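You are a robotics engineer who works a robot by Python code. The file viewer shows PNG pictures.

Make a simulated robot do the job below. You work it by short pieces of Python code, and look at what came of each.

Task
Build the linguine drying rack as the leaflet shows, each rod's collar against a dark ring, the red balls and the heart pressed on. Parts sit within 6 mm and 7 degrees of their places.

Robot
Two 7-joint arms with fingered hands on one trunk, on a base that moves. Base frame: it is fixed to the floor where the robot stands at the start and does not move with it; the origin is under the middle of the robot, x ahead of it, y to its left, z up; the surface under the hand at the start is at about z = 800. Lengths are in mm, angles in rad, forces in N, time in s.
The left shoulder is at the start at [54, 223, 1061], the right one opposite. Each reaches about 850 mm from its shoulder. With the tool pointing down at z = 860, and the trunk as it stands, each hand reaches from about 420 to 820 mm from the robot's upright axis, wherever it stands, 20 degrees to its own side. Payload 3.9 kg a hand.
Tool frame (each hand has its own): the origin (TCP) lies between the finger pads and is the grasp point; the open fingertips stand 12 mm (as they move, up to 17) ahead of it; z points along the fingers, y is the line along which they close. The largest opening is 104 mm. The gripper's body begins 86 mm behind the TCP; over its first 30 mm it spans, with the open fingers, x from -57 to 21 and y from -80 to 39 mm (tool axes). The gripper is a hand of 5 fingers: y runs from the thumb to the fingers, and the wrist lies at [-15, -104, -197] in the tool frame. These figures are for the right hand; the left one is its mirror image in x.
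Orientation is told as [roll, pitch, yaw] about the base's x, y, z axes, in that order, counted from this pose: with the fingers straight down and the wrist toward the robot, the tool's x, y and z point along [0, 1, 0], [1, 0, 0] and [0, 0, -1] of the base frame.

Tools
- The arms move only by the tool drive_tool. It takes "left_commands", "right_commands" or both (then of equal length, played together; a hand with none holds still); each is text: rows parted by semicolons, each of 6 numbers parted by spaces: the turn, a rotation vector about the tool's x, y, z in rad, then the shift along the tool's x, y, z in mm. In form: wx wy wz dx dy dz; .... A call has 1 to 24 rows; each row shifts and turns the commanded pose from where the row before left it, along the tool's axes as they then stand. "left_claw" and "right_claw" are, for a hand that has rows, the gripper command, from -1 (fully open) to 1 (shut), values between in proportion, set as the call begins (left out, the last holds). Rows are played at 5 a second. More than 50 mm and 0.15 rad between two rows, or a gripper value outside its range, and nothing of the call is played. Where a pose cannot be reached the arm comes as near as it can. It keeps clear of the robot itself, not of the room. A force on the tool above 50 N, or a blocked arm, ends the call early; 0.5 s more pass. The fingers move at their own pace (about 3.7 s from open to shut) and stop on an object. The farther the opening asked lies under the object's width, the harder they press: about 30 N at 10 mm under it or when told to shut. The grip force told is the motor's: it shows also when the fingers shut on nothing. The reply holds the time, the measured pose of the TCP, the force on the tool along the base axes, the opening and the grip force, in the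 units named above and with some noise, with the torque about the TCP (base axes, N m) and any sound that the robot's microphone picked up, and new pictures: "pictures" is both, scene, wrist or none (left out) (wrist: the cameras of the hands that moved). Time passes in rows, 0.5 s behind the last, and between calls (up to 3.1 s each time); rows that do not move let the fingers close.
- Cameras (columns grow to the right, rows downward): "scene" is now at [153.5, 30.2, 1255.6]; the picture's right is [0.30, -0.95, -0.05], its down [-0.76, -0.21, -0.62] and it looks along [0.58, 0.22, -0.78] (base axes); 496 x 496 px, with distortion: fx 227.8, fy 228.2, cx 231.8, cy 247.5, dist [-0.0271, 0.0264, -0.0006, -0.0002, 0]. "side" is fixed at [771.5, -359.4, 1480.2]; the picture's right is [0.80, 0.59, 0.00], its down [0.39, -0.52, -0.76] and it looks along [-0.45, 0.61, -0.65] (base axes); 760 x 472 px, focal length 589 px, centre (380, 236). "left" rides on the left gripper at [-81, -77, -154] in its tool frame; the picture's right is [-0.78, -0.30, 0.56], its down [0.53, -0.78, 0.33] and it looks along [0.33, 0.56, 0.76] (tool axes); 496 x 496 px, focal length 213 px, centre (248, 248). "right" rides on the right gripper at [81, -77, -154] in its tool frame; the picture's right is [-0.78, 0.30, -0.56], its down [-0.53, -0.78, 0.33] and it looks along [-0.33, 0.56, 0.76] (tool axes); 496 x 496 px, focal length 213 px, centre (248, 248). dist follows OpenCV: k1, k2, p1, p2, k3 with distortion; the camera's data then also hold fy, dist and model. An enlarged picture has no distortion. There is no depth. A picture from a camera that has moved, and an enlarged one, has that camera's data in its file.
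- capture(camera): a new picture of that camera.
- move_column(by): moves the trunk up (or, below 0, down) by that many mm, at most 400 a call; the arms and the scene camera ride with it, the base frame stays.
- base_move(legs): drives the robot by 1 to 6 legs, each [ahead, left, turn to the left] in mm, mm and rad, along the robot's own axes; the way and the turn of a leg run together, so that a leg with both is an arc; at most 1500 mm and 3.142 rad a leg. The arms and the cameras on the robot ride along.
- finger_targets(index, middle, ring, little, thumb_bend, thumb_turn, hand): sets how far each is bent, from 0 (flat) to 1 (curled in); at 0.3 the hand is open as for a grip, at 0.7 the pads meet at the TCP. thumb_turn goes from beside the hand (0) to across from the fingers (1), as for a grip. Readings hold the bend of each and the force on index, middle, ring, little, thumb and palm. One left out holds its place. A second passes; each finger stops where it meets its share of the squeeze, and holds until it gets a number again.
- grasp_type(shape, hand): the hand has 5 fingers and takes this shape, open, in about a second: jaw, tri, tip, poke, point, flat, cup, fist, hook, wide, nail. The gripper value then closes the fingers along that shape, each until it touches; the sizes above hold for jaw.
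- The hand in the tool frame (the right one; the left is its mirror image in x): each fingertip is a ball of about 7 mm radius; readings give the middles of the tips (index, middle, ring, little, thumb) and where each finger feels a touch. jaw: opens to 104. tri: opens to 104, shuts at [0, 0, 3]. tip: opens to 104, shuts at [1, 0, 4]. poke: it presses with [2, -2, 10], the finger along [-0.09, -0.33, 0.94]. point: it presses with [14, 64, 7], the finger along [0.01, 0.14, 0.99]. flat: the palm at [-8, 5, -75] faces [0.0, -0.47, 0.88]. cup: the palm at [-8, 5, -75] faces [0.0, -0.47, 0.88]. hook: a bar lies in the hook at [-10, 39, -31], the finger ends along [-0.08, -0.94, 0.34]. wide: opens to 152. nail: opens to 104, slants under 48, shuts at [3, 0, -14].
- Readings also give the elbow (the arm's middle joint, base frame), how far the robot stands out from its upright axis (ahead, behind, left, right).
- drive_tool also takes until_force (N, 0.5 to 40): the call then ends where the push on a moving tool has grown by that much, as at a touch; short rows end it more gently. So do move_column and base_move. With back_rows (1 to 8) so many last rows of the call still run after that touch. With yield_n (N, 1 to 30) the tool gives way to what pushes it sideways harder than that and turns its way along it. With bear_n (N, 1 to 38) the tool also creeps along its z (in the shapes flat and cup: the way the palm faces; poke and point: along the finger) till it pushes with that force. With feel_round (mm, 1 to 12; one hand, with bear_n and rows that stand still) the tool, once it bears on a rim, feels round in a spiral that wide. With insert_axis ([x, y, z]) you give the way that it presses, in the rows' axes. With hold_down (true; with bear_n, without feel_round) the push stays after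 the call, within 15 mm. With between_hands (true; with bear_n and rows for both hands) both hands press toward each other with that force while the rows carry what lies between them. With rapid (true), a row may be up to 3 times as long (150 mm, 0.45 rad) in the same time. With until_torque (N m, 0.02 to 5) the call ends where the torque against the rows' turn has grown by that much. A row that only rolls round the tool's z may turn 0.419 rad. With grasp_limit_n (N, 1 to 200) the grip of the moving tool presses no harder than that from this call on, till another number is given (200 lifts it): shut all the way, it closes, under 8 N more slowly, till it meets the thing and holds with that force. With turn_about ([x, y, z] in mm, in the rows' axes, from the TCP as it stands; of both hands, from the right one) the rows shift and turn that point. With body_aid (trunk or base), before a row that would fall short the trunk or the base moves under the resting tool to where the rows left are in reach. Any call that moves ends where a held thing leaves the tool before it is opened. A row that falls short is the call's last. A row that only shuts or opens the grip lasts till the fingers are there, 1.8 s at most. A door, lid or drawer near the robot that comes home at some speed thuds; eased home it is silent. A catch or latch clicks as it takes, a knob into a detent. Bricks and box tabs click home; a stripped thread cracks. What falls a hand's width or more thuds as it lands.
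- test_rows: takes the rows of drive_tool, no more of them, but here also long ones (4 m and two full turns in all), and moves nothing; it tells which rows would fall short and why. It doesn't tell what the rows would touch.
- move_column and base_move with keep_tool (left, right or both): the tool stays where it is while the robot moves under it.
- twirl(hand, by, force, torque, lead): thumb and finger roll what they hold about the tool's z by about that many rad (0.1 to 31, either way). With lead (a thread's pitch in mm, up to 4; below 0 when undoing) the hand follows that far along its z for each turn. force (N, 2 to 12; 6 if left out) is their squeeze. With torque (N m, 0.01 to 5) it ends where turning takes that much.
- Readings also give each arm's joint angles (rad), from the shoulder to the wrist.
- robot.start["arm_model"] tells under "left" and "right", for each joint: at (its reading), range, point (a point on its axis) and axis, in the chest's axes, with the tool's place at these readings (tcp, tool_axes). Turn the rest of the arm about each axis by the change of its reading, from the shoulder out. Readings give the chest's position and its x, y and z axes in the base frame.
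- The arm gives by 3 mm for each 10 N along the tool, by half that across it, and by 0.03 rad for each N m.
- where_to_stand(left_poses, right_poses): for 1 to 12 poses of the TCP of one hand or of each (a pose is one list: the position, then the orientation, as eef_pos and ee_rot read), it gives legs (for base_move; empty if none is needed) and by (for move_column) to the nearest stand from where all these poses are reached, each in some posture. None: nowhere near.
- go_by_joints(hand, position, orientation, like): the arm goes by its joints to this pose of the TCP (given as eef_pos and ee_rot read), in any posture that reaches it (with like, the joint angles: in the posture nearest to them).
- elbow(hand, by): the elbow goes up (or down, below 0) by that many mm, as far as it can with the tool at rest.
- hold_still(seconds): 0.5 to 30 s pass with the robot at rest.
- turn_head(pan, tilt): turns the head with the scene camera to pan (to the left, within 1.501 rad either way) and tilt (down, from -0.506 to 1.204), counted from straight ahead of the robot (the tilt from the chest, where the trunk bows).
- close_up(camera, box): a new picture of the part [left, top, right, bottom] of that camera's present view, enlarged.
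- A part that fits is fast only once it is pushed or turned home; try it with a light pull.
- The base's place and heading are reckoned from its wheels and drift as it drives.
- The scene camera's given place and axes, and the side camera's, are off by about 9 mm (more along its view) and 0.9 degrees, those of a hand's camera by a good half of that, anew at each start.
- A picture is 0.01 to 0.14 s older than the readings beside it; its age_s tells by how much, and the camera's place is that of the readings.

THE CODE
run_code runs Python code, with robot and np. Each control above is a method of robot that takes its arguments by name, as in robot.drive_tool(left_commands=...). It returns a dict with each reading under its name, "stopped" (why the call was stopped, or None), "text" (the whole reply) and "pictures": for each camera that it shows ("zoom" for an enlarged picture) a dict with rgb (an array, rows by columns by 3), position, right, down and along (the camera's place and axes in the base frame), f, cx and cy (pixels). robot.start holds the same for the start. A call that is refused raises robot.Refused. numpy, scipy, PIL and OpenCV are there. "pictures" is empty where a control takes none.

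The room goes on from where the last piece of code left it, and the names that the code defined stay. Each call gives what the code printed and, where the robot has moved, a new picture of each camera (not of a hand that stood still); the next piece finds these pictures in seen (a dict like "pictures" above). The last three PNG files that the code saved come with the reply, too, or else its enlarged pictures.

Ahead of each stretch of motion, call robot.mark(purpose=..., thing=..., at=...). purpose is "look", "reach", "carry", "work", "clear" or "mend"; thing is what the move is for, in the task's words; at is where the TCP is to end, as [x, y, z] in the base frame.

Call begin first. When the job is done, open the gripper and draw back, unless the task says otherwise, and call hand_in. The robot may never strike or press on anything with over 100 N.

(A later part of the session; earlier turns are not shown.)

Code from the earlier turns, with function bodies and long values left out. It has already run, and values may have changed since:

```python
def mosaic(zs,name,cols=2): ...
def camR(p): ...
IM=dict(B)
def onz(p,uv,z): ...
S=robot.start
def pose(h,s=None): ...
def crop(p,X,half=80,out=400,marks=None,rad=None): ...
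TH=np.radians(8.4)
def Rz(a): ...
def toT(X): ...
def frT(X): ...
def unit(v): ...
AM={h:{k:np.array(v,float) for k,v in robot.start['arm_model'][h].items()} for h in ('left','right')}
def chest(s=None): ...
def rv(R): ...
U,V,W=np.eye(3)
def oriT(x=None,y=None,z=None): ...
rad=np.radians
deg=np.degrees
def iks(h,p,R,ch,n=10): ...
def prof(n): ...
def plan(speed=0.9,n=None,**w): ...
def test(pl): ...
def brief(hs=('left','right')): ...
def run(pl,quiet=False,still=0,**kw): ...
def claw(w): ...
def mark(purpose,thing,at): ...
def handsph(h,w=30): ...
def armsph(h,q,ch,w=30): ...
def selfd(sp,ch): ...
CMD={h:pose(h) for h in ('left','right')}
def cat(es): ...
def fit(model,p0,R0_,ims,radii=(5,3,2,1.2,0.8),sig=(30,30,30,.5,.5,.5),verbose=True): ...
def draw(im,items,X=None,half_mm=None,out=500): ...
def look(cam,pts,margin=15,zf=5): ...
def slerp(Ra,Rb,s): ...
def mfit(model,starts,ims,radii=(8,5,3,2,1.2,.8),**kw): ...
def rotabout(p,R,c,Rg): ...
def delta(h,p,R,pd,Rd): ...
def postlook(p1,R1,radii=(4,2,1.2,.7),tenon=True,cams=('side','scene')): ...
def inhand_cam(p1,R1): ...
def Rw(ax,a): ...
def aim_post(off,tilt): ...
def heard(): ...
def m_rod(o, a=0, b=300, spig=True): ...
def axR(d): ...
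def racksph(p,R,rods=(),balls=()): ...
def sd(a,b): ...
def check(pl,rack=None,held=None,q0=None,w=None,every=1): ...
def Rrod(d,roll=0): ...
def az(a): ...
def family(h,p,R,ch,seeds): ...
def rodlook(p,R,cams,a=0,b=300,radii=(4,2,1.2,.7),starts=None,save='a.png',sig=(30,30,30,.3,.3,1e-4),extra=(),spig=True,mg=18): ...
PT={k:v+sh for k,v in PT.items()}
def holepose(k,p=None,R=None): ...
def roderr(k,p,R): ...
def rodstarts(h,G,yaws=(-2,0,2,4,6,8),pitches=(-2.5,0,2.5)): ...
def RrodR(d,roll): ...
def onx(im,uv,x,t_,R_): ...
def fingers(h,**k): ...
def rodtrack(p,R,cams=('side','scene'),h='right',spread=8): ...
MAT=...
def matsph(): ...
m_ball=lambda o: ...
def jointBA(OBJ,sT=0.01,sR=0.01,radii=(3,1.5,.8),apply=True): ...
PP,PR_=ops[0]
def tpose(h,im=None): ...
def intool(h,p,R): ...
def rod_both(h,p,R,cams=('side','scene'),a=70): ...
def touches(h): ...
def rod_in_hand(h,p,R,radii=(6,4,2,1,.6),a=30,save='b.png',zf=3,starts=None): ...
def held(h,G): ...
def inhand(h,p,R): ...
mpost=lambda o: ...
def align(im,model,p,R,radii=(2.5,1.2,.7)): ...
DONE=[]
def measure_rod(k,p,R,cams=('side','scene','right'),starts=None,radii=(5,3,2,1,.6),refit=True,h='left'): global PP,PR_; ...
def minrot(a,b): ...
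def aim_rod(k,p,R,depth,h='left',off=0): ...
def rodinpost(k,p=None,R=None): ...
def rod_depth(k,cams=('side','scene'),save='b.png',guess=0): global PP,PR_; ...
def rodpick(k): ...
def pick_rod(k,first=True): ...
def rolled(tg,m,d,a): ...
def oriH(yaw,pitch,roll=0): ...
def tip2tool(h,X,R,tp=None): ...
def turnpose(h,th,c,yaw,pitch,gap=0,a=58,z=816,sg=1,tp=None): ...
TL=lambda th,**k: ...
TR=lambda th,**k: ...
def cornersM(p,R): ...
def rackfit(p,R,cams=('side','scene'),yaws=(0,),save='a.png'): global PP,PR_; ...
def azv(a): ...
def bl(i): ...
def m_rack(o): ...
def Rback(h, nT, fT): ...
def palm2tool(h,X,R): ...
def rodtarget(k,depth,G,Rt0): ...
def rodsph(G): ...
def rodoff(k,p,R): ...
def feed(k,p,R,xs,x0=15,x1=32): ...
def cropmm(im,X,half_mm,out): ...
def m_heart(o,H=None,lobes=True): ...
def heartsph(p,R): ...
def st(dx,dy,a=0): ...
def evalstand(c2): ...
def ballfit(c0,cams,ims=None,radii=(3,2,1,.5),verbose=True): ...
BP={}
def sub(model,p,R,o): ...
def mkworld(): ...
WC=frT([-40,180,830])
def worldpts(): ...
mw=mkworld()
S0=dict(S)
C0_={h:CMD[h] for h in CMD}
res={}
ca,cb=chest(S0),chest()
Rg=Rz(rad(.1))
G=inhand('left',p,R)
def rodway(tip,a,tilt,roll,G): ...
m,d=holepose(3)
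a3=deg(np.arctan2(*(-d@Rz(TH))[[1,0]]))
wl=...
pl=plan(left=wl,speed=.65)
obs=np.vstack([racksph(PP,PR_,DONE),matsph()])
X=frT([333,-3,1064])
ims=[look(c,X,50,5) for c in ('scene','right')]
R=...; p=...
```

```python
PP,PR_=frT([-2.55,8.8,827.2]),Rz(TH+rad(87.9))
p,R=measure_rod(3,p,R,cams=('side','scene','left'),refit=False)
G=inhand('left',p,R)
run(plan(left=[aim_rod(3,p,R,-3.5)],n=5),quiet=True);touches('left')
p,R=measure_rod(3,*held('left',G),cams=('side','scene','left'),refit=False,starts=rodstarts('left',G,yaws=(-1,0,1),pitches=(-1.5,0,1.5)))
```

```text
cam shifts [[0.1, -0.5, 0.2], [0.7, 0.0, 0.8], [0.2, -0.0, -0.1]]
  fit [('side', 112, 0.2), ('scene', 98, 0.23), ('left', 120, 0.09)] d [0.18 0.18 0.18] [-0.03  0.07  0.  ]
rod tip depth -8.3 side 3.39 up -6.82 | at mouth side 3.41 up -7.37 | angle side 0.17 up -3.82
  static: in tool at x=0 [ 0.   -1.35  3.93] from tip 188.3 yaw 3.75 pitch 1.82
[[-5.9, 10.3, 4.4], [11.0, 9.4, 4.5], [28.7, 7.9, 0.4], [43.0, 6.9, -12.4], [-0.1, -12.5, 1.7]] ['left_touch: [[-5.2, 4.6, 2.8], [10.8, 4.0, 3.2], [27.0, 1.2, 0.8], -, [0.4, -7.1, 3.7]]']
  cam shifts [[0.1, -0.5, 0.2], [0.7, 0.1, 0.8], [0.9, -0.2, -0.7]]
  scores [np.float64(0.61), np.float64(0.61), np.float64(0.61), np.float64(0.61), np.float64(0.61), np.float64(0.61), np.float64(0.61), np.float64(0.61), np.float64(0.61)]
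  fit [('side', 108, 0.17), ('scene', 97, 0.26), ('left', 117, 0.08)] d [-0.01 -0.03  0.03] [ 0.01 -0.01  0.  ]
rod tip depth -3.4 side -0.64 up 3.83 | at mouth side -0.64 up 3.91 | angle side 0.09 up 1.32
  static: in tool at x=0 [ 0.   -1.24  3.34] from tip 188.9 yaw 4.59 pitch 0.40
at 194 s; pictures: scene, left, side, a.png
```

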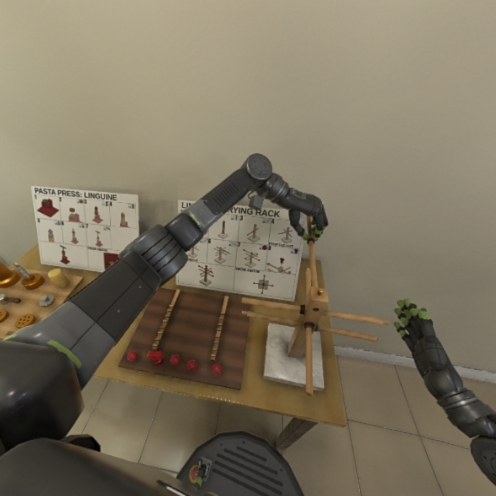

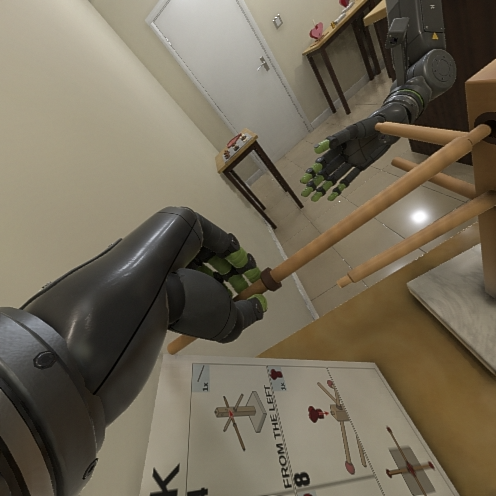

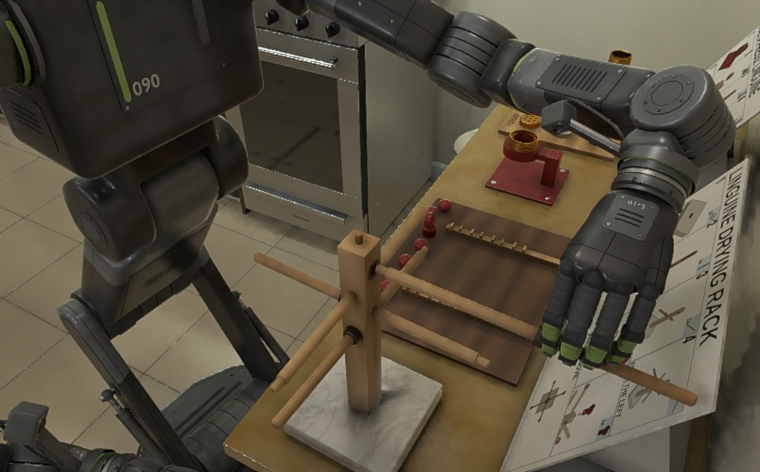

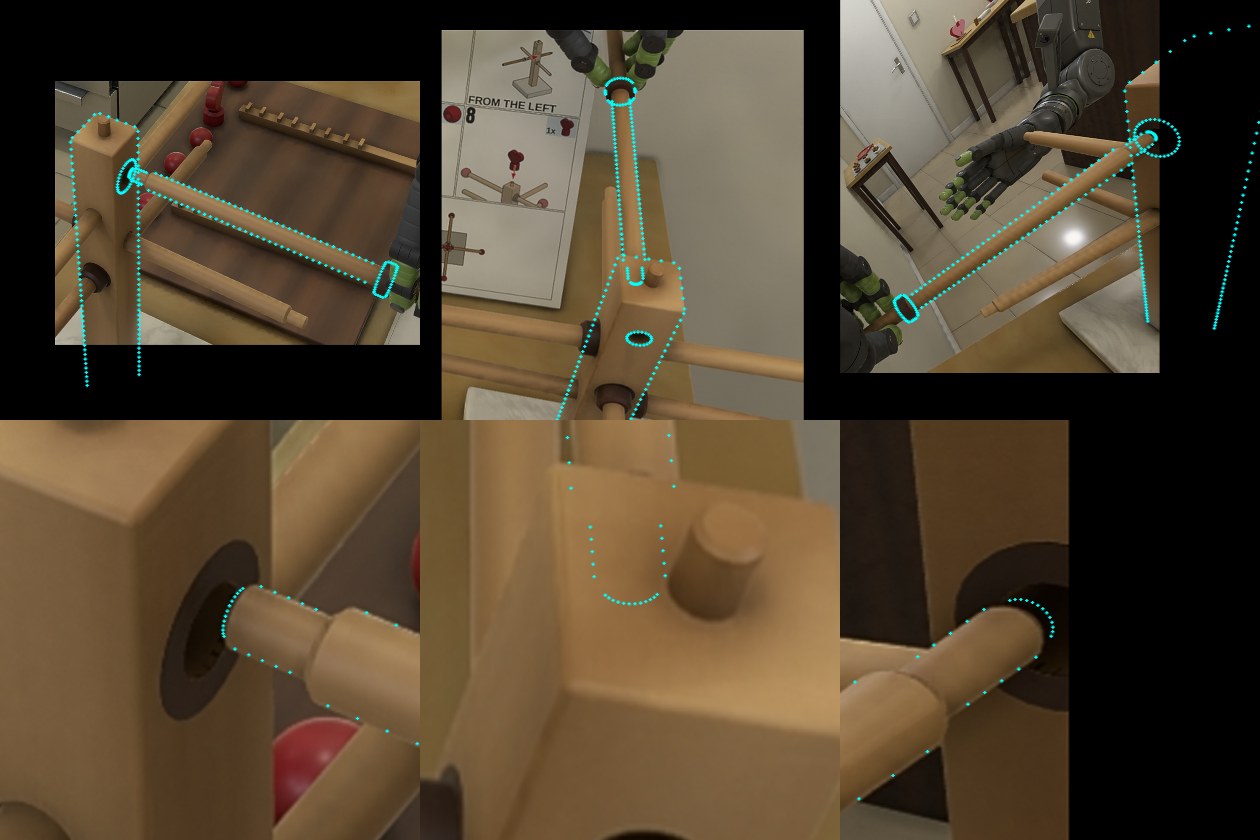

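```python
def nudge(k,p,R,adv,n=3,**kw):
    m,d=holepose(k);e=m-p;e-=d*(e@d);c,Rc=CMD['left']
    return run({'left':[(c+(e+d*adv)*f,Rc) for f in prof(n)[0]]},quiet=True,**kw)
def meas3():
    return measure_rod(3,*held('left',G),cams=('side','scene','left'),refit=False,starts=rodstarts('left',G,yaws=(-1,0,1),pitches=(-1.5,0,1.5)))
G=inhand('left',p,R);p,R=meas3();G=inhand('left',p,R)
nudge(3,p,R,1.5);p,R=meas3();G=inhand('left',p,R)
if rodoff(3,p,R)<1.9:
    m,d=holepose(3);e=m-p;e-=d*(e@d);c,Rc=CMD['left']
    run({'left':[(c+e*f+d*x,Rc) for f,x in ((.7,1),(.8,3.5),(.8,6.5),(.8,8.5))]},until_force=2.5);touches('left')
    p,R=meas3();G=inhand('left',p,R)
```

```text
cam shifts [[0.1, -0.5, 0.2], [0.8, 0.1, 0.8], [0.9, -0.2, -0.6]]
  scores [np.float64(0.62), np.float64(0.62), np.float64(0.62), np.float64(0.62), np.float64(0.62), np.float64(0.61), np.float64(0.61), np.float64(0.61), np.float64(0.61)]
  fit [('side', 109, 0.16), ('scene', 97, 0.24), ('left', 115, 0.09)] d [-0.01 -0.02  0.02] [ 0.   -0.01  0.  ]
rod tip depth -3.4 side -0.64 up 3.83 | at mouth side -0.63 up 3.91 | angle side 0.10 up 1.31
  static: in tool at x=0 [ 0.   -1.25  3.3 ] from tip 188.9 yaw 4.60 pitch 0.41
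  cam shifts [[0.1, -0.5, 0.2], [0.7, -0.0, 0.8], [0.8, -0.8, 0.2]]
  scores [np.float64(0.64), np.float64(0.64), np.float64(0.64), np.float64(0.64), np.float64(0.64), np.float64(0.64), np.float64(0.64), np.float64(0.64), np.float64(0.63)]
  fit [('side', 103, 0.16), ('scene', 94, 0.31), ('left', 124, 0.13)] d [ 0.   -0.01 -0.01] [ 0.  0. -0.]
rod tip depth -1.8 side 1.22 up -1.26 | at mouth side 1.23 up -1.24 | angle side 0.43 up 0.71
  static: in tool at x=0 [ 0.   -2.5   3.56] from tip 188.7 yaw 4.74 pitch 1.06
t 195.9 stopped: None
  > left joints allow a turn about the tool's z of: [0.524, -3.316]
  left T [ 194.89    3.7  1068.2 ] err [-2.81  0.6   0.84] [-0.26 -0.35  0.5 ] F [ 0.25 -0.34 -0.6 ] M [ 0.01 -0.04 -0.07]
    w 7.8 gf 7.4 ff [3.3, 2.1, 0.6, 0.1, 6.1, 0.1] q [ 1.21  0.22 -0.86  0.96  1.75 -1.28 -1.04] elb [ -17.  339. 1156.]
[[-5.9, 10.3, 4.4], [11.0, 9.4, 4.5], [28.7, 7.9, 0.4], [43.0, 6.9, -12.4], [-0.1, -12.5, 1.7]] ['left_touch: [[-5.9, 5.5, 3.3], [11.6, 4.1, 2.9], [26.9, 1.9, 0.8], -, [-0.4, -6.8, 2.7]]']
  cam shifts [[0.1, -0.5, 0.2], [0.7, 0.1, 0.8], [-0.3, 0.0, 0.7]]
  scores [np.float64(0.72), np.float64(0.72), np.float64(0.72), np.float64(0.72), np.float64(0.72), np.float64(0.72), np.float64(0.72), np.float64(0.72), np.float64(0.72)]
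  fit [('side', 88, 0.17), ('scene', 92, 0.09), ('left', 106, 0.09)] d [0.01 0.01 0.  ] [-0.  0. -0.]
rod tip depth 6.8 side -0.36 up -1.06 | at mouth side -0.42 up -1.15 | angle side 0.54 up 0.78
  static: in tool at x=0 [ 0.   -1.42  5.36] from tip 187.4 yaw 4.72 pitch 0.96
at 196 s; pictures: scene, left, side, a.png
```

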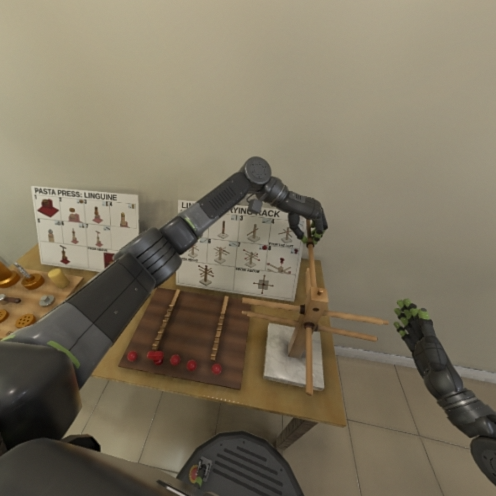

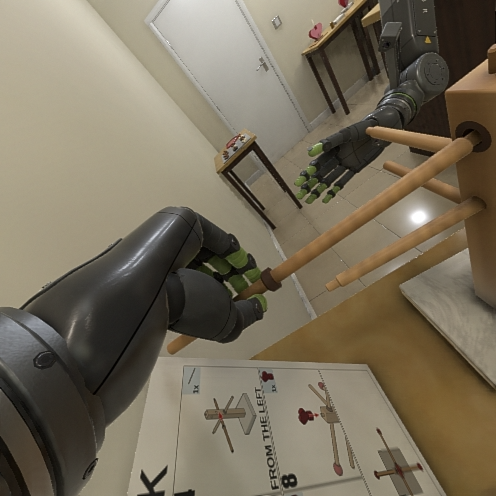

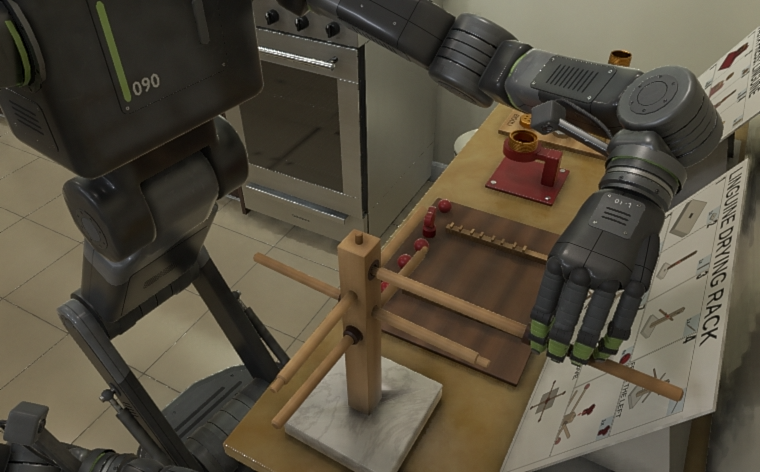

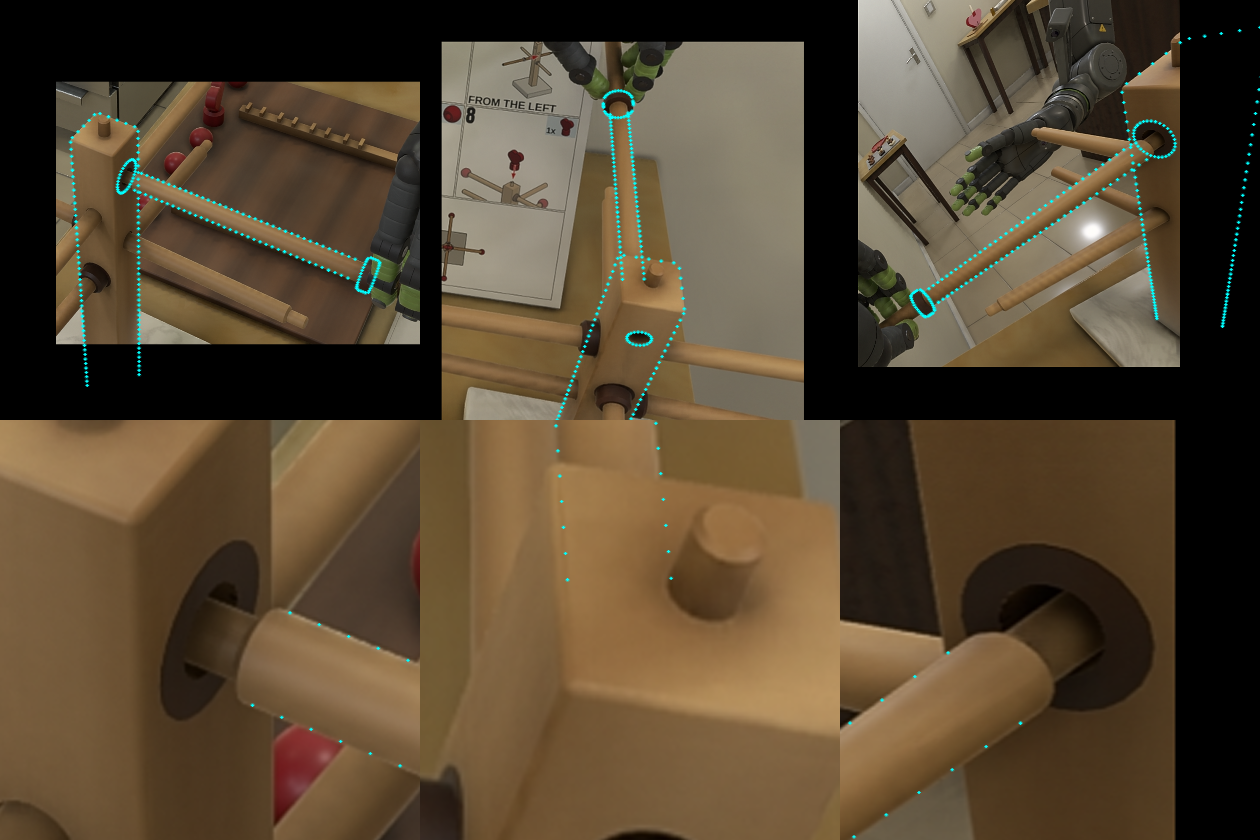

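```python
def feed(k,p,R,xs,x0=15,x1=32):
    m,d=holepose(k);c,Rc=CMD['left'];dep=(p-m)@d;out=[];e=m-(p-R[:,2]*dep)
    for x in xs:
        f=float(np.clip((x-x0)/(x1-x0),0,1));a=(c+e*.9+R[:,2]*(x-dep),Rc);b=aim_rod(k,p,R,x)
        out.append((a[0]*(1-f)+b[0]*f,slerp(a[1],b[1],f)))
    return out
s1=feed(3,p,R,(8.5,10.5,13,16,20,25,30,35,40));s2=feed(3,p,R,np.linspace(50,150,10))
check({'left':s2+feed(3,p,R,[166])},racksph(PP,PR_,DONE),every=3)
r=run({'left':s1+s2},until_force=2.5);touches('left')
if not r['stopped']: p,R=rod_depth(3,guess=-16)
else: p,R=meas3();G=inhand('left',p,R)
```

```text
0 l [154.0, 3.0, 1071.0] e0 m0.70 self203 leaf120 low1055 rack42 arms193
3 l [121.0, 4.0, 1071.0] e0 m0.76 self205 leaf149 low1055 rack41 arms183
6 l [88.0, 5.0, 1071.0] e0 m0.81 self207 leaf178 low1055 rack41 arms174
9 l [55.0, 6.0, 1071.0] e0 m0.81 self207 leaf207 low1055 rack21 arms157
10 l [39.0, 7.0, 1071.0] e0 m0.75 self205 leaf221 low1053 rack7 arms151
{'left': array([ 1.  ,  0.47, -0.92,  1.77,  1.6 , -1.11, -0.55])}
t 202.7 stopped: None
  > left joints allow a turn about the tool's z of: [2.618, -3.142]
  left T [  51.26    5.8  1072.9 ] err [-3.25 -0.38  1.87] [-0.   -0.03 -0.01] F [0.52 0.12 0.4 ] M [-0.06 -0.01  0.03]
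    w 6.2 gf 7.8 ff [4.0, 1.5, 0.7, 0.1, 6.0, 0.0] q [ 1.02  0.46 -0.91  1.72  1.61 -1.12 -0.58] elb [ -51.  417. 1111.]
[[-5.9, 10.3, 4.4], [11.4, 9.8, 4.3], [28.7, 7.9, 0.4], [43.0, 6.9, -12.4], [0.5, -12.4, 2.5]] ['left_touch: [[-6.5, 5.0, 4.3], [10.5, 4.2, 4.3], [26.8, 1.7, 2.3], -, [-0.1, -7.4, 2.9]]']
  post [ -2.91   9.3  827.1 ] [ 0.12 -0.05 87.97]
  fit [('side', 122, 0.1), ('scene', 95, 0.15)] d [ 1.35 -1.4   0.06] [0.25 0.76 0.  ]
rod tip depth 150.1 side -1.35 up 1.40 | at mouth side 0.64 up 0.75 | angle side -0.76 up 0.25
at 203 s; pictures: scene, left, side, b.png
```

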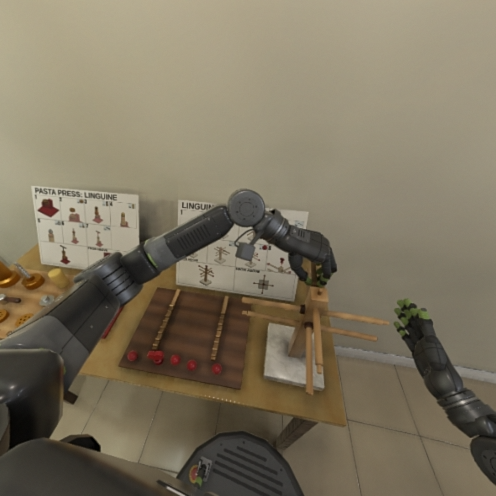

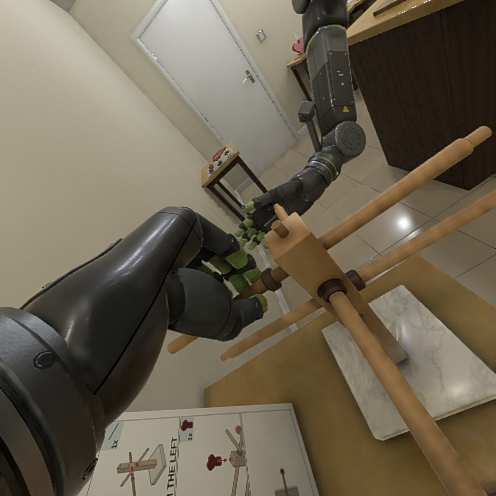

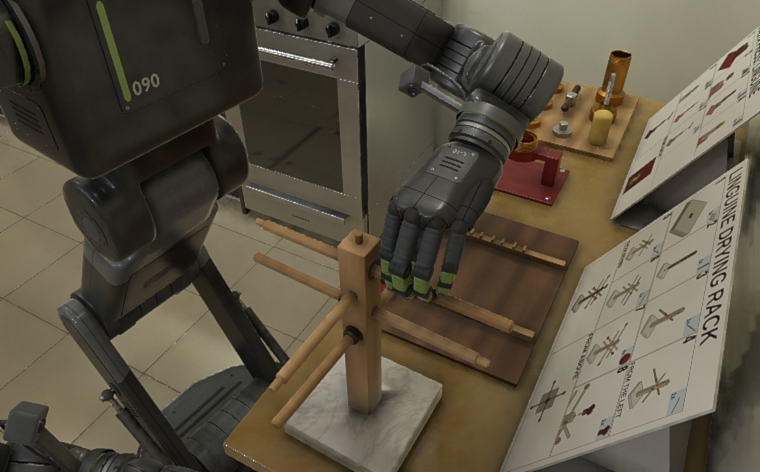

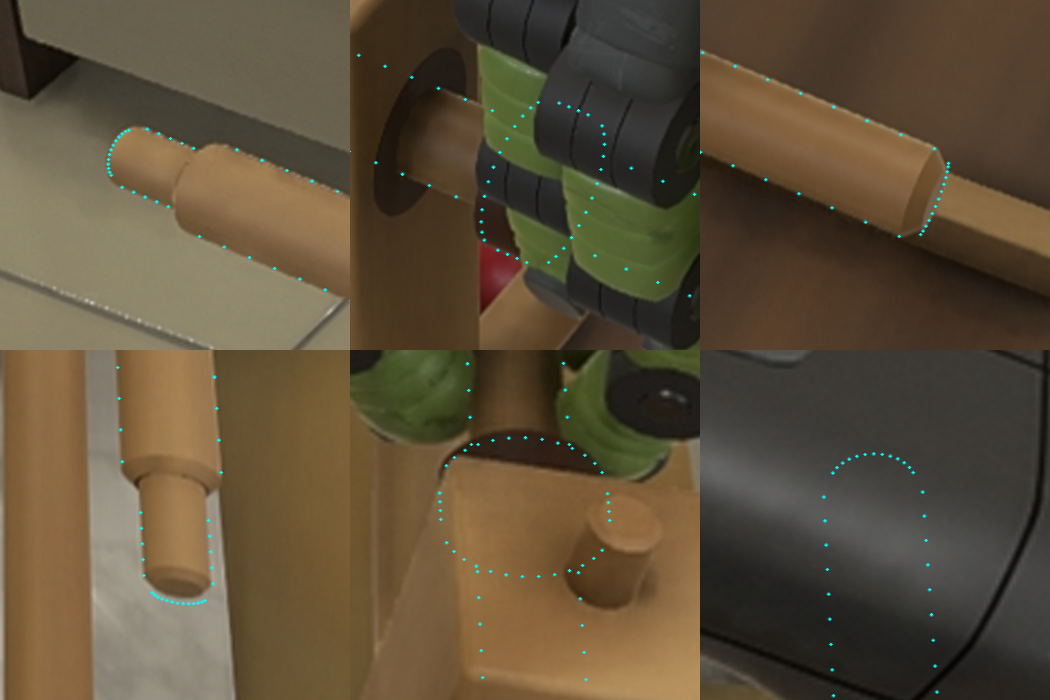

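```python
m,d=holepose(3);c,Rc=CMD['left'];mark('work','rod 4',c+d*16)
r=run({'left':[(c+d*x,Rc) for x in (5,9.5,13,15,16,17)]},until_force=2.2);touches('left')
p,R=rod_depth(3,cams=('side','scene','left'),guess=-1)
```

```text
t 204.5 stopped: stopped in row 6 (left hand): the force on the tool changed by as much as was asked; the commanded pose now lies on the row's line, as far along as the tool got
  > left joints allow a turn about the tool's z of: [2.618, -3.142]
  > stopped in row 6 (left hand): the force on the tool changed by as much as was asked; the commanded pose now lies on the row's line, as far along as the tool got
  left T [  36.03    5.32 1069.3 ] err [-1.49 -1.46 -1.74] [-0.   -0.03  0.1 ] F [1.85 1.55 0.5 ] M [ 0.03 -0.05 -0.01]
    w 6.2 gf 7.2 ff [3.9, 1.3, 0.7, 0.1, 7.1, 0.1] q [ 1.    0.47 -0.92  1.78  1.59 -1.11 -0.53] elb [ -53.  422. 1105.]
[[-5.9, 10.3, 4.4], [11.4, 9.8, 4.3], [28.7, 7.9, 0.4], [43.0, 6.9, -12.4], [0.5, -12.4, 2.5]] ['left_touch: [[-6.7, 5.2, 4.0], [10.5, 4.2, 3.8], [27.1, 2.1, 1.6], -, [0.9, -6.7, 3.1]]']
  post [ -3.33   9.63 827.09] [-0.01 -0.05 86.76]
  fit [('side', 127, 0.08), ('scene', 82, 0.26), ('left', 92, 0.13)] d [ 0.44 -2.78 -0.1 ] [ 1.17  0.29 -0.  ]
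rod tip depth 164.9 side -0.44 up 2.78 | at mouth side 0.41 up -0.61 | angle side -0.29 up 1.17
at 205 s; pictures: scene, left, side, b.png
```

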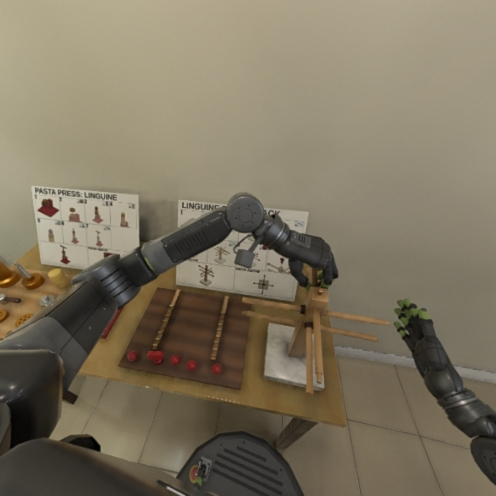

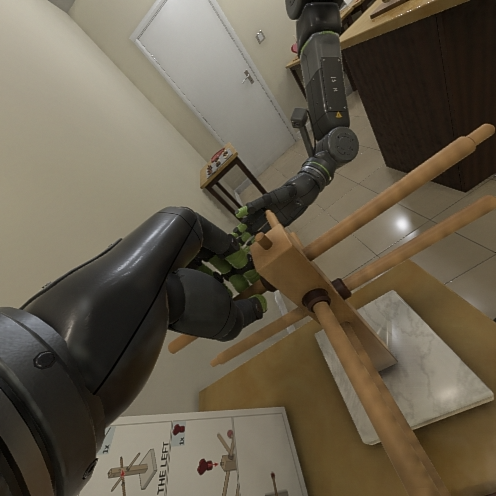

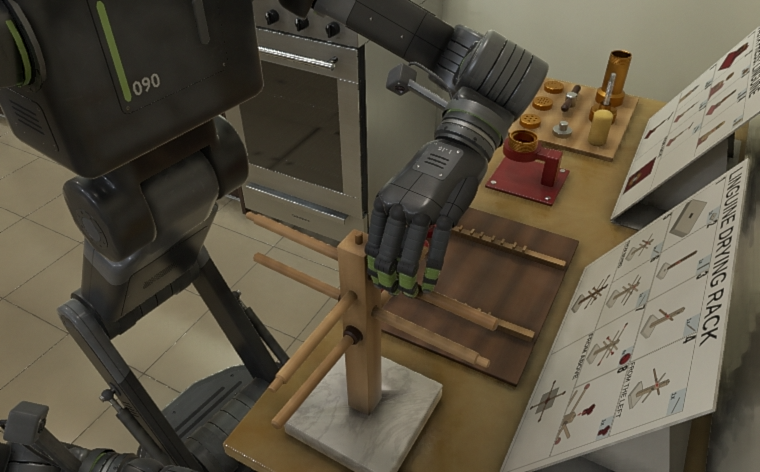

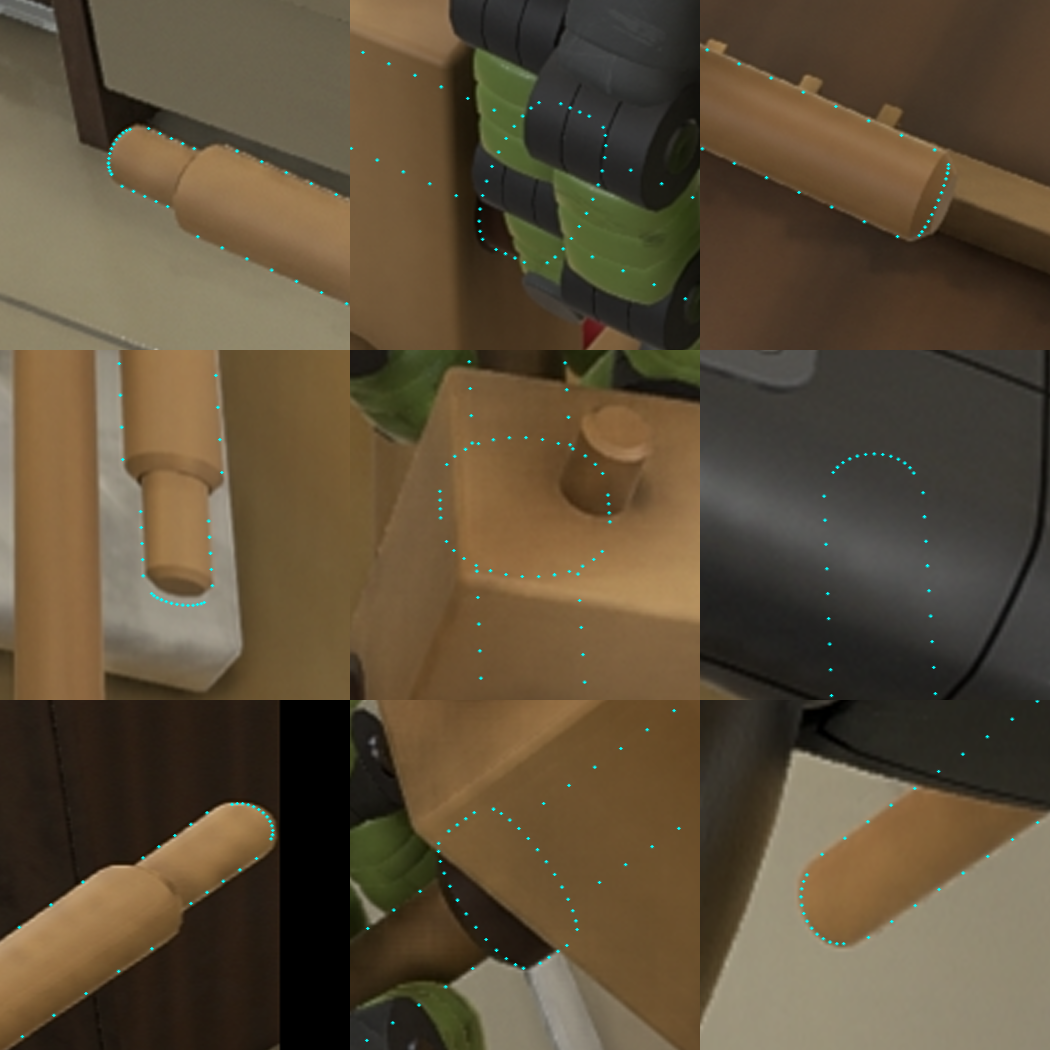

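```python
DONE.append(3)
t_,R_=tpose('right');pm=t_+R_@[-8,5,-75]
ims=[look(c,np.array([pm,pm+R_@[0,110,55],pm+R_@[0,-50,-40]]),50,{'side':3,'scene':4}.get(c,4)) for c in ('scene','left','right')]
mosaic([crop(im,pm,110*im['f']/np.linalg.norm(pm-im['position']),520,[pm,t_+R_@[0,12,-71]],rad=6) for im in ims],'b.png',3)
X=frT([-50,215,815])
for c in ('side','scene'): IM['k'+c]=cropmm(look(c,X,50,6),X,50,600)
mosaic([IM['kside'],IM['kscene']],'a.png',2)
```

```text
at 205 s; pictures: b.png, a.png
```

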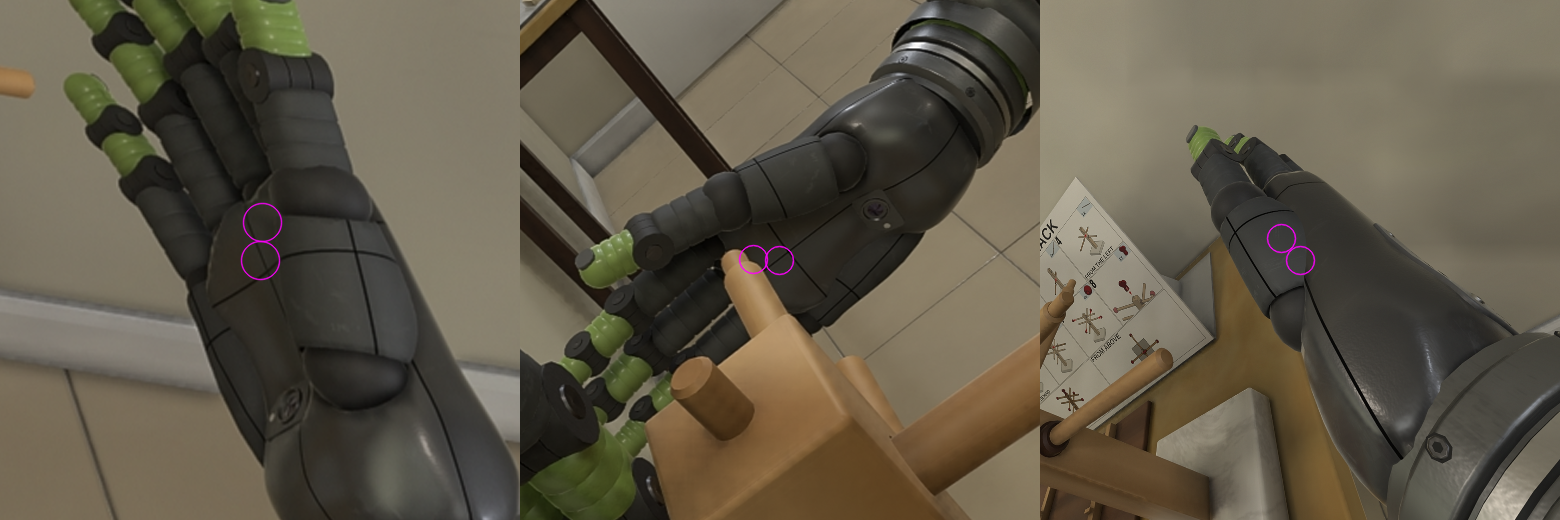

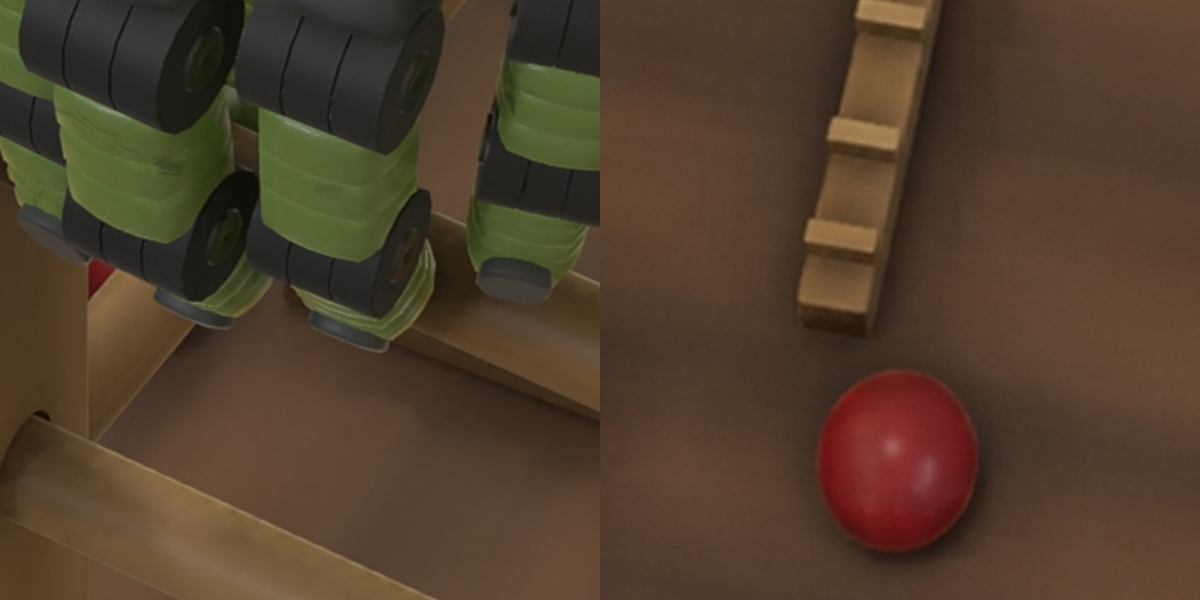

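```python
for uv,z in (((198,300),819.3),((270,310),819.3),((268,336),806.9),((205,330),806.9),((207,222),824),((275,232),824)): print(toT(onz(IM['kscene'],uv,z)))
def railsph():
    return np.array([np.r_[frT([u,v,z]),r] for v in (223,393) for u in np.arange(-50,130,7) for z,r in ((817,7.5),)])
MAT['rail']=railsph()
def handat(h,t_,Rt,w): s=handsph(h,w);return np.c_[t_+s[:,:3]@Rt.T,s[:,3]]
BT={'left':np.array([2.0,-1,3.7]),'right':np.array([-2.0,-1,3.7])}
def ballpick(h,b,Rt): return BP[b]-Rt@BT[h],Rt
ch=chest()
for h,b,gone,hs in (('left','b2',[],(-20,-40,-50,-60,-70)),('left','b1',[],(0,-20,-40,-60)),('left','b3',['b2'],(0,-20,-40,-60)),('left','b4',['b2','b3'],(-40,-60,-80,-100)),('right','b4',['b2'],(40,55,70,85,100)),('right','b3',['b2'],(40,55,70,85)),('right','b3',['b2','b4'],(40,55,70,85))):
    ob=np.vstack([v for k,v in MAT.items() if k!=b and k not in gone]);o=[]
    for y in hs:
        t_,Rt=ballpick(h,b,oriH(y,0));sols=iks(h,t_,Rt,ch,8)
        if not sols: o.append('%d:none'%y);continue
        sp=armsph(h,sols[0][1],ch,34)
        o.append('%d: mat %.0f/%.0f rack %.0f self %.0f m%.2f'%(y,sd(handat(h,t_,Rt,36),ob),sd(handat(h,t_,Rt,5),ob),sd(sp,racksph(PP,PR_,DONE,[0])),selfd(sp,ch),sols[0][0]))
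    print(h,b,gone,' | '.join(o))
```

```text
[-54.31 231.1  819.3 ]
[-53.91 218.99 819.3 ]
[-53.62 220.13 806.9 ]
[-54.41 230.78 806.9 ]
[-43.57 231.79 824.  ]
[-43.3  220.23 824.  ]
left b2 [] -20: mat 15/15 rack 155 self 63 m0.21 | -40: mat 9/9 rack 154 self 70 m0.27 | -50: mat 4/5 rack 155 self 83 m0.32 | -60: mat -1/1 rack 156 self 101 m0.36 | -70: mat -5/-3 rack 156 self 120 m0.41
left b1 [] 0: mat 31/32 rack 224 self 78 m0.27 | -20: mat 21/27 rack 263 self 60 m0.35 | -40: mat 15/18 rack 260 self 137 m0.45 | -60: mat 4/9 rack 262 self 191 m0.55
left b3 ['b2'] 0: mat 31/29 rack 124 self 23 m0.17 | -20: mat 22/27 rack 122 self 55 m0.18 | -40: mat 15/25 rack 123 self 47 m0.23 | -60: mat 15/24 rack 124 self 64 m0.31
left b4 ['b2', 'b3'] -40: mat -4/-12 rack 87 self 37 m0.24 | -60: mat 6/-5 rack 80 self 53 m0.30 | -80: mat 18/4 rack 73 self 69 m0.39 | -100: mat 11/11 rack 66 self 105 m0.50
right b4 ['b2'] 40: mat -12/-0 rack -6 self 27 m0.43 | 55: mat -11/-1 rack -51 self 57 m0.56 | 70: mat -12/-3 rack -50 self 45 m0.47 | 85: mat -4/-10 rack -55 self 88 m0.53 | 100: mat 3/-11 rack -45 self 113 m0.52
right b3 ['b2'] 40: mat 27/18 rack -37 self 53 m0.32 | 55: mat 26/27 rack -40 self 47 m0.35 | 70: mat 22/30 rack -40 self 55 m0.34 | 85: mat 23/32 rack -46 self 77 m0.35
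right b3 ['b2', 'b4'] 40: mat 27/18 rack -36 self 53 m0.32 | 55: mat 26/27 rack -43 self 47 m0.36 | 70: mat 22/30 rack -38 self 52 m0.33 | 85: mat 24/32 rack -45 self 77 m0.34
at 205 s; pictures: none, as the robot has not moved
```

```python
rackfit(frT([-2.55,8.8,827.2]),Rz(TH+rad(87.9)),save=None)
def rodfit(k,cams=('side','scene'),guess=-0.5,save='b.png',a=0,b=300,start=None):
    p,R=start or rodinpost(k);p=p+R[:,2]*(0 if start else guess)
    ims=[look(c,np.array([p,p-R[:,2]*298,PP+[0,0,110],PP+[0,0,272]]),22,{'side':3.5,'scene':5}.get(c,2.2)) for c in cams]
    for im in ims: align(im,m_rack,PP,PR_)
    ps=racksph(PP,PR_,[j for j in DONE if j!=k],BALLS)
    for im in ims: im['occ']=np.vstack([im['occ'],ps])
    if k in BALLS: a=max(a,25)
    mm=lambda o:m_rod(o,a,b);cen=PP+PR_@[0,0,150+30*k]
    st_=[(p,R)] if start else [rotabout(p,R,cen,Rz(rad(y))) for y in (-1.3,0,1.3)]
    p,R=mfit(mm,st_,ims,radii=(4,3,2,1,.6),sig=(6,6,30,.05,.05,1e-4));roderr(k,p,R)
    if save: mosaic([draw(im,[(mm,p,R)],p-R[:,2]*x,22,350) for im in ims for x in (8,166,290)],save,3)
    return p,R
BALLS=[];RK={}
RK[0]=rodfit(0,('side','scene','right'))
PC=np.array([-4,10,-72.3])
def backpose(k,gap):
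    p,R=RK[k];dT=R[:,2]@Rz(TH)*[1,1,0];Rt=Rback('right',dT,U);return p-R[:,2]*(297.6+gap)-Rt@PC,Rt
cl,Rl=CMD['left'];t_,Rt=ballpick('left','b1',oriH(-20,0))
wl=[(cl-Rl[:,2]*26+Rz(TH)@[10,0,0],Rl),(frT([62,100,1100]),slerp(Rl,Rt,.1)),(frT([30,270,1030]),slerp(Rl,Rt,.45)),(frT([-70,435,915]),slerp(Rl,Rt,.95)),(t_+[0,0,26],Rt)]
pl=plan(left=wl,right=[backpose(0,10)]);obs=np.vstack([racksph(PP,PR_,DONE),matsph()])
check({'left':pl['left']},obs,w={'left':36});test(pl);print(toT(backpose(0,10)[0]))
```

```text
scores [np.float64(0.43)]
  fit [('side', 128, 0.08), ('scene', 127, 0.38)] d [-0.02 -0.03  0.13] [-0.04  0.03 -0.04]
  fit [('side', 127, 0.07), ('scene', 125, 0.35)] d [-0.01 -0.01  0.08] [-0.02  0.02 -0.09]
rack [ -2.65   8.79 827.49] [-0.18 -0.03 87.81]
  scores [np.float64(0.34), np.float64(0.34), np.float64(0.23)]
  fit [('side', 100, 0.13), ('scene', 145, 0.13), ('right', 80, 0.37)] d [-0.01 -0.06 -0.01] [ 0.01 -0.    0.  ]
rod tip depth 164.3 side -3.90 up -0.20 | at mouth side 0.44 up -0.42 | angle side -1.51 up 0.08
0 l [43.0, 10.0, 1087.0] e0 m0.76 self209 leaf229 low1060 rack10 arms157
1 l [56.0, 42.0, 1098.0] e0 m0.75 self218 leaf222 low1068 rack21 arms191
2 l [61.0, 85.0, 1100.0] e0 m0.69 self218 leaf216 low1073 rack48 arms227
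3 l [61.0, 128.0, 1097.0] e0 m0.61 self205 leaf213 low1077 rack59 arms260
4 l [56.0, 168.0, 1084.0] e0 m0.53 self191 leaf209 low1064 rack54 arms289
5 l [48.0, 207.0, 1066.0] e0 m0.45 self178 leaf205 low1047 rack45 arms317
6 l [38.0, 243.0, 1045.0] e0 m0.39 self167 leaf202 low1027 rack58 arms345
7 l [27.0, 280.0, 1025.0] e0 m0.33 self159 leaf201 low1008 rack83 arms374
8 l [11.0, 315.0, 1008.0] e0 m0.27 self150 leaf206 low991 rack112 arms404
9 l [-7.0, 348.0, 992.0] e0 m0.22 self142 leaf214 low976 rack125 arms434
10 l [-27.0, 379.0, 975.0] e0 m0.17 self137 leaf224 low960 rack105 arms464
11 l [-47.0, 408.0, 954.0] e0 m0.15 self133 leaf233 low940 rack86 arms493
12 l [-66.0, 431.0, 924.0] e0 m0.15 self131 leaf237 low911 rack65 arms520
13 l [-76.0, 441.0, 887.0] e0 m0.20 self129 leaf227 low874 rack40 arms518
14 l [-80.0, 444.0, 860.0] e0 m0.25 self128 leaf218 low847 rack23 arms516
15 l [-81.0, 445.0, 847.0] e0 m0.28 self127 leaf212 low834 rack13 arms514
{'left': array([ 0.89,  1.71, -1.89,  2.23, -0.15, -0.41,  1.5 ])}
every row is in reach
left fingertips at the last pose, as now bent (base frame): [[358.0, 387.0, 843.0], [362.0, 404.0, 843.0], [363.0, 421.0, 847.0], [365.0, 436.0, 859.0], [337.0, 398.0, 844.0]]
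right fingertips at the last pose, as now bent (base frame): [[599.0, -171.0, 994.0], [610.0, -170.0, 971.0], [601.0, -170.0, 950.0], [577.0, -173.0, 927.0], [554.0, -176.0, 1022.0]]
[ 16.32 -83.16 981.14]
at 205 s; pictures: scene, side, b.png
```

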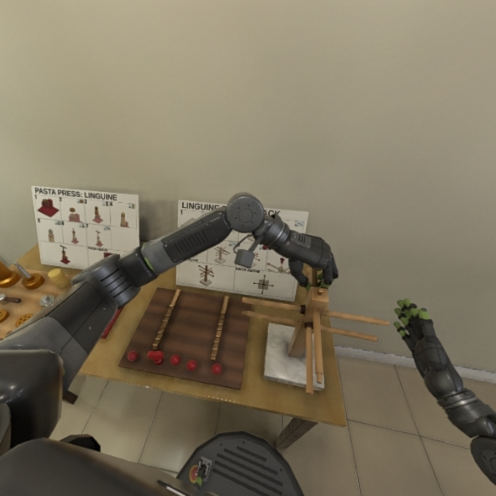

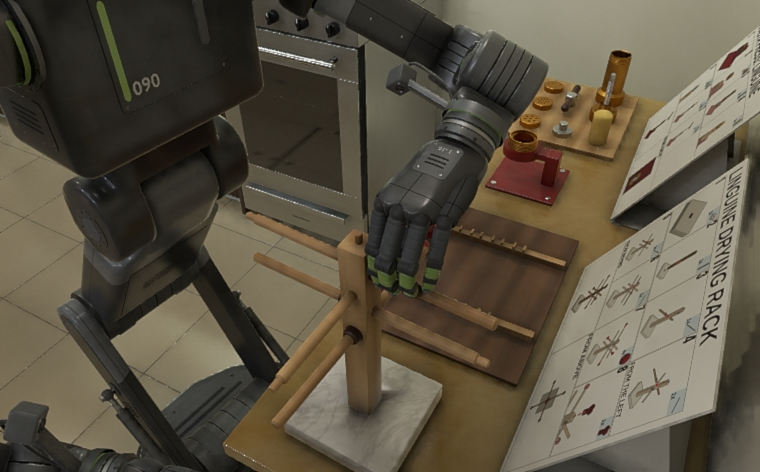

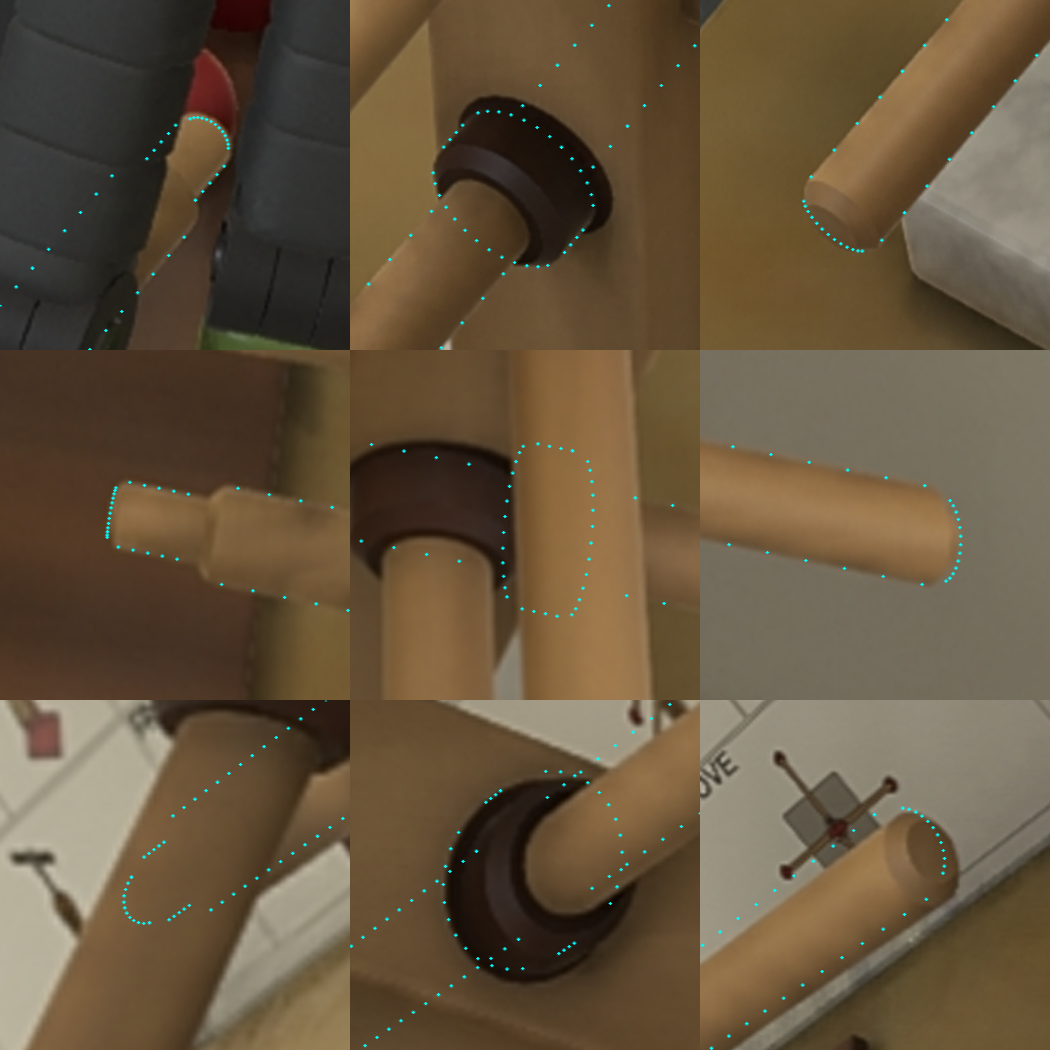

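```python
PP,PR_=frT([-2.55,8.8,827.2]),Rz(TH+rad(87.9))
Rpr=oriT(z=-V,y=U)
r=test({'left':pl['left'][::2]+[wl[-1],(t_,Rt),(t_+[0,0,50],Rt),(frT([-30,320,950]),slerp(Rt,Rpr,.6)),(frT([5,220,977]),Rpr),(frT([5,160,977]),Rpr)]})
if r['text'].startswith('every'):
    mark('clear','rod 4',wl[0][0]);run({'left':[CMD['left']]},left_claw=claw(21),quiet=True);print(S['left_grip_width'])
    if S['left_grip_width']>17:
        mark('reach','red ball 1',t_);run(pl,left_claw=claw(34));touches('left')
        c_,ims=ballfit(BP['b1'],('side','scene','left'));tt,RR=tpose('left');print(toT(c_),(c_-tt)@RR,(BP['b1']-tt)@RR)
        p,R=RK[0];X=p-R[:,2]*298
        mosaic([draw(im,[(m_ball,c_,np.eye(3))],c_+[0,0,8],30,400) for im in ims]+[draw(look(c,X,70,3),[],X,70,400) for c in ('side','scene','right')],'a.png',3)
```

```text
every row is in reach
left fingertips at the last pose, as now bent (base frame): [[488.0, 125.0, 984.0], [488.0, 125.0, 967.0], [485.0, 128.0, 950.0], [482.0, 140.0, 935.0], [465.0, 122.0, 978.0]]
19.2
t 210.3 stopped: None
  > left joints allow a turn about the tool's z of: [0.349, -2.094]
  > right joints allow a turn about the tool's z of: [6.283, -2.094]
  left T [-82.88 443.19 846.6 ] err [-1.53 -1.49 -0.22] [-0.39 -0.23  0.25] F [ 0.43  0.85 -0.5 ] M [-0.01 -0.02 -0.02]
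    w 32.7 gf 0.1 ff [0.1, 0.0, 0.0, 0.1, 0.0, 0.0] q [ 1.03  1.71 -2.02  2.24 -0.13 -0.42  1.46] elb [-307.  655. 1267.]
  right T [ 13.76 -81.15 981.1 ] err [-2.56  2.01 -0.04] [ 0.03 -0.63 -0.25] F [ 0.08 -0.82 -0.1 ] M [ 0.03 -0.    0.01]
    w 96.1 gf 0.1 ff [0.0, 0.0, 0.0, 0.0, 0.0, 0.1] q [ 0.94  1.05 -1.92  2.02 -1.33 -0.94 -2.37] elb [-293. -407. 1148.]
[[-5.8, 24.5, 3.4], [10.5, 23.6, 3.8], [28.1, 25.0, -0.2], [43.3, 26.0, -11.8], [-0.1, -25.3, 3.5]] []
  fit [('side', 31, 0.21), ('scene', 40, 0.17), ('left', 10, 0.41)] d [ 0.59 -0.39  0.79] [ 0. -0. -0.]
[-81.08 446.43 817.91] [ 5.29  1.46 29.25] [ 5.57  0.8  30.04]
at 210 s; pictures: scene, right, left, side, a.png
```

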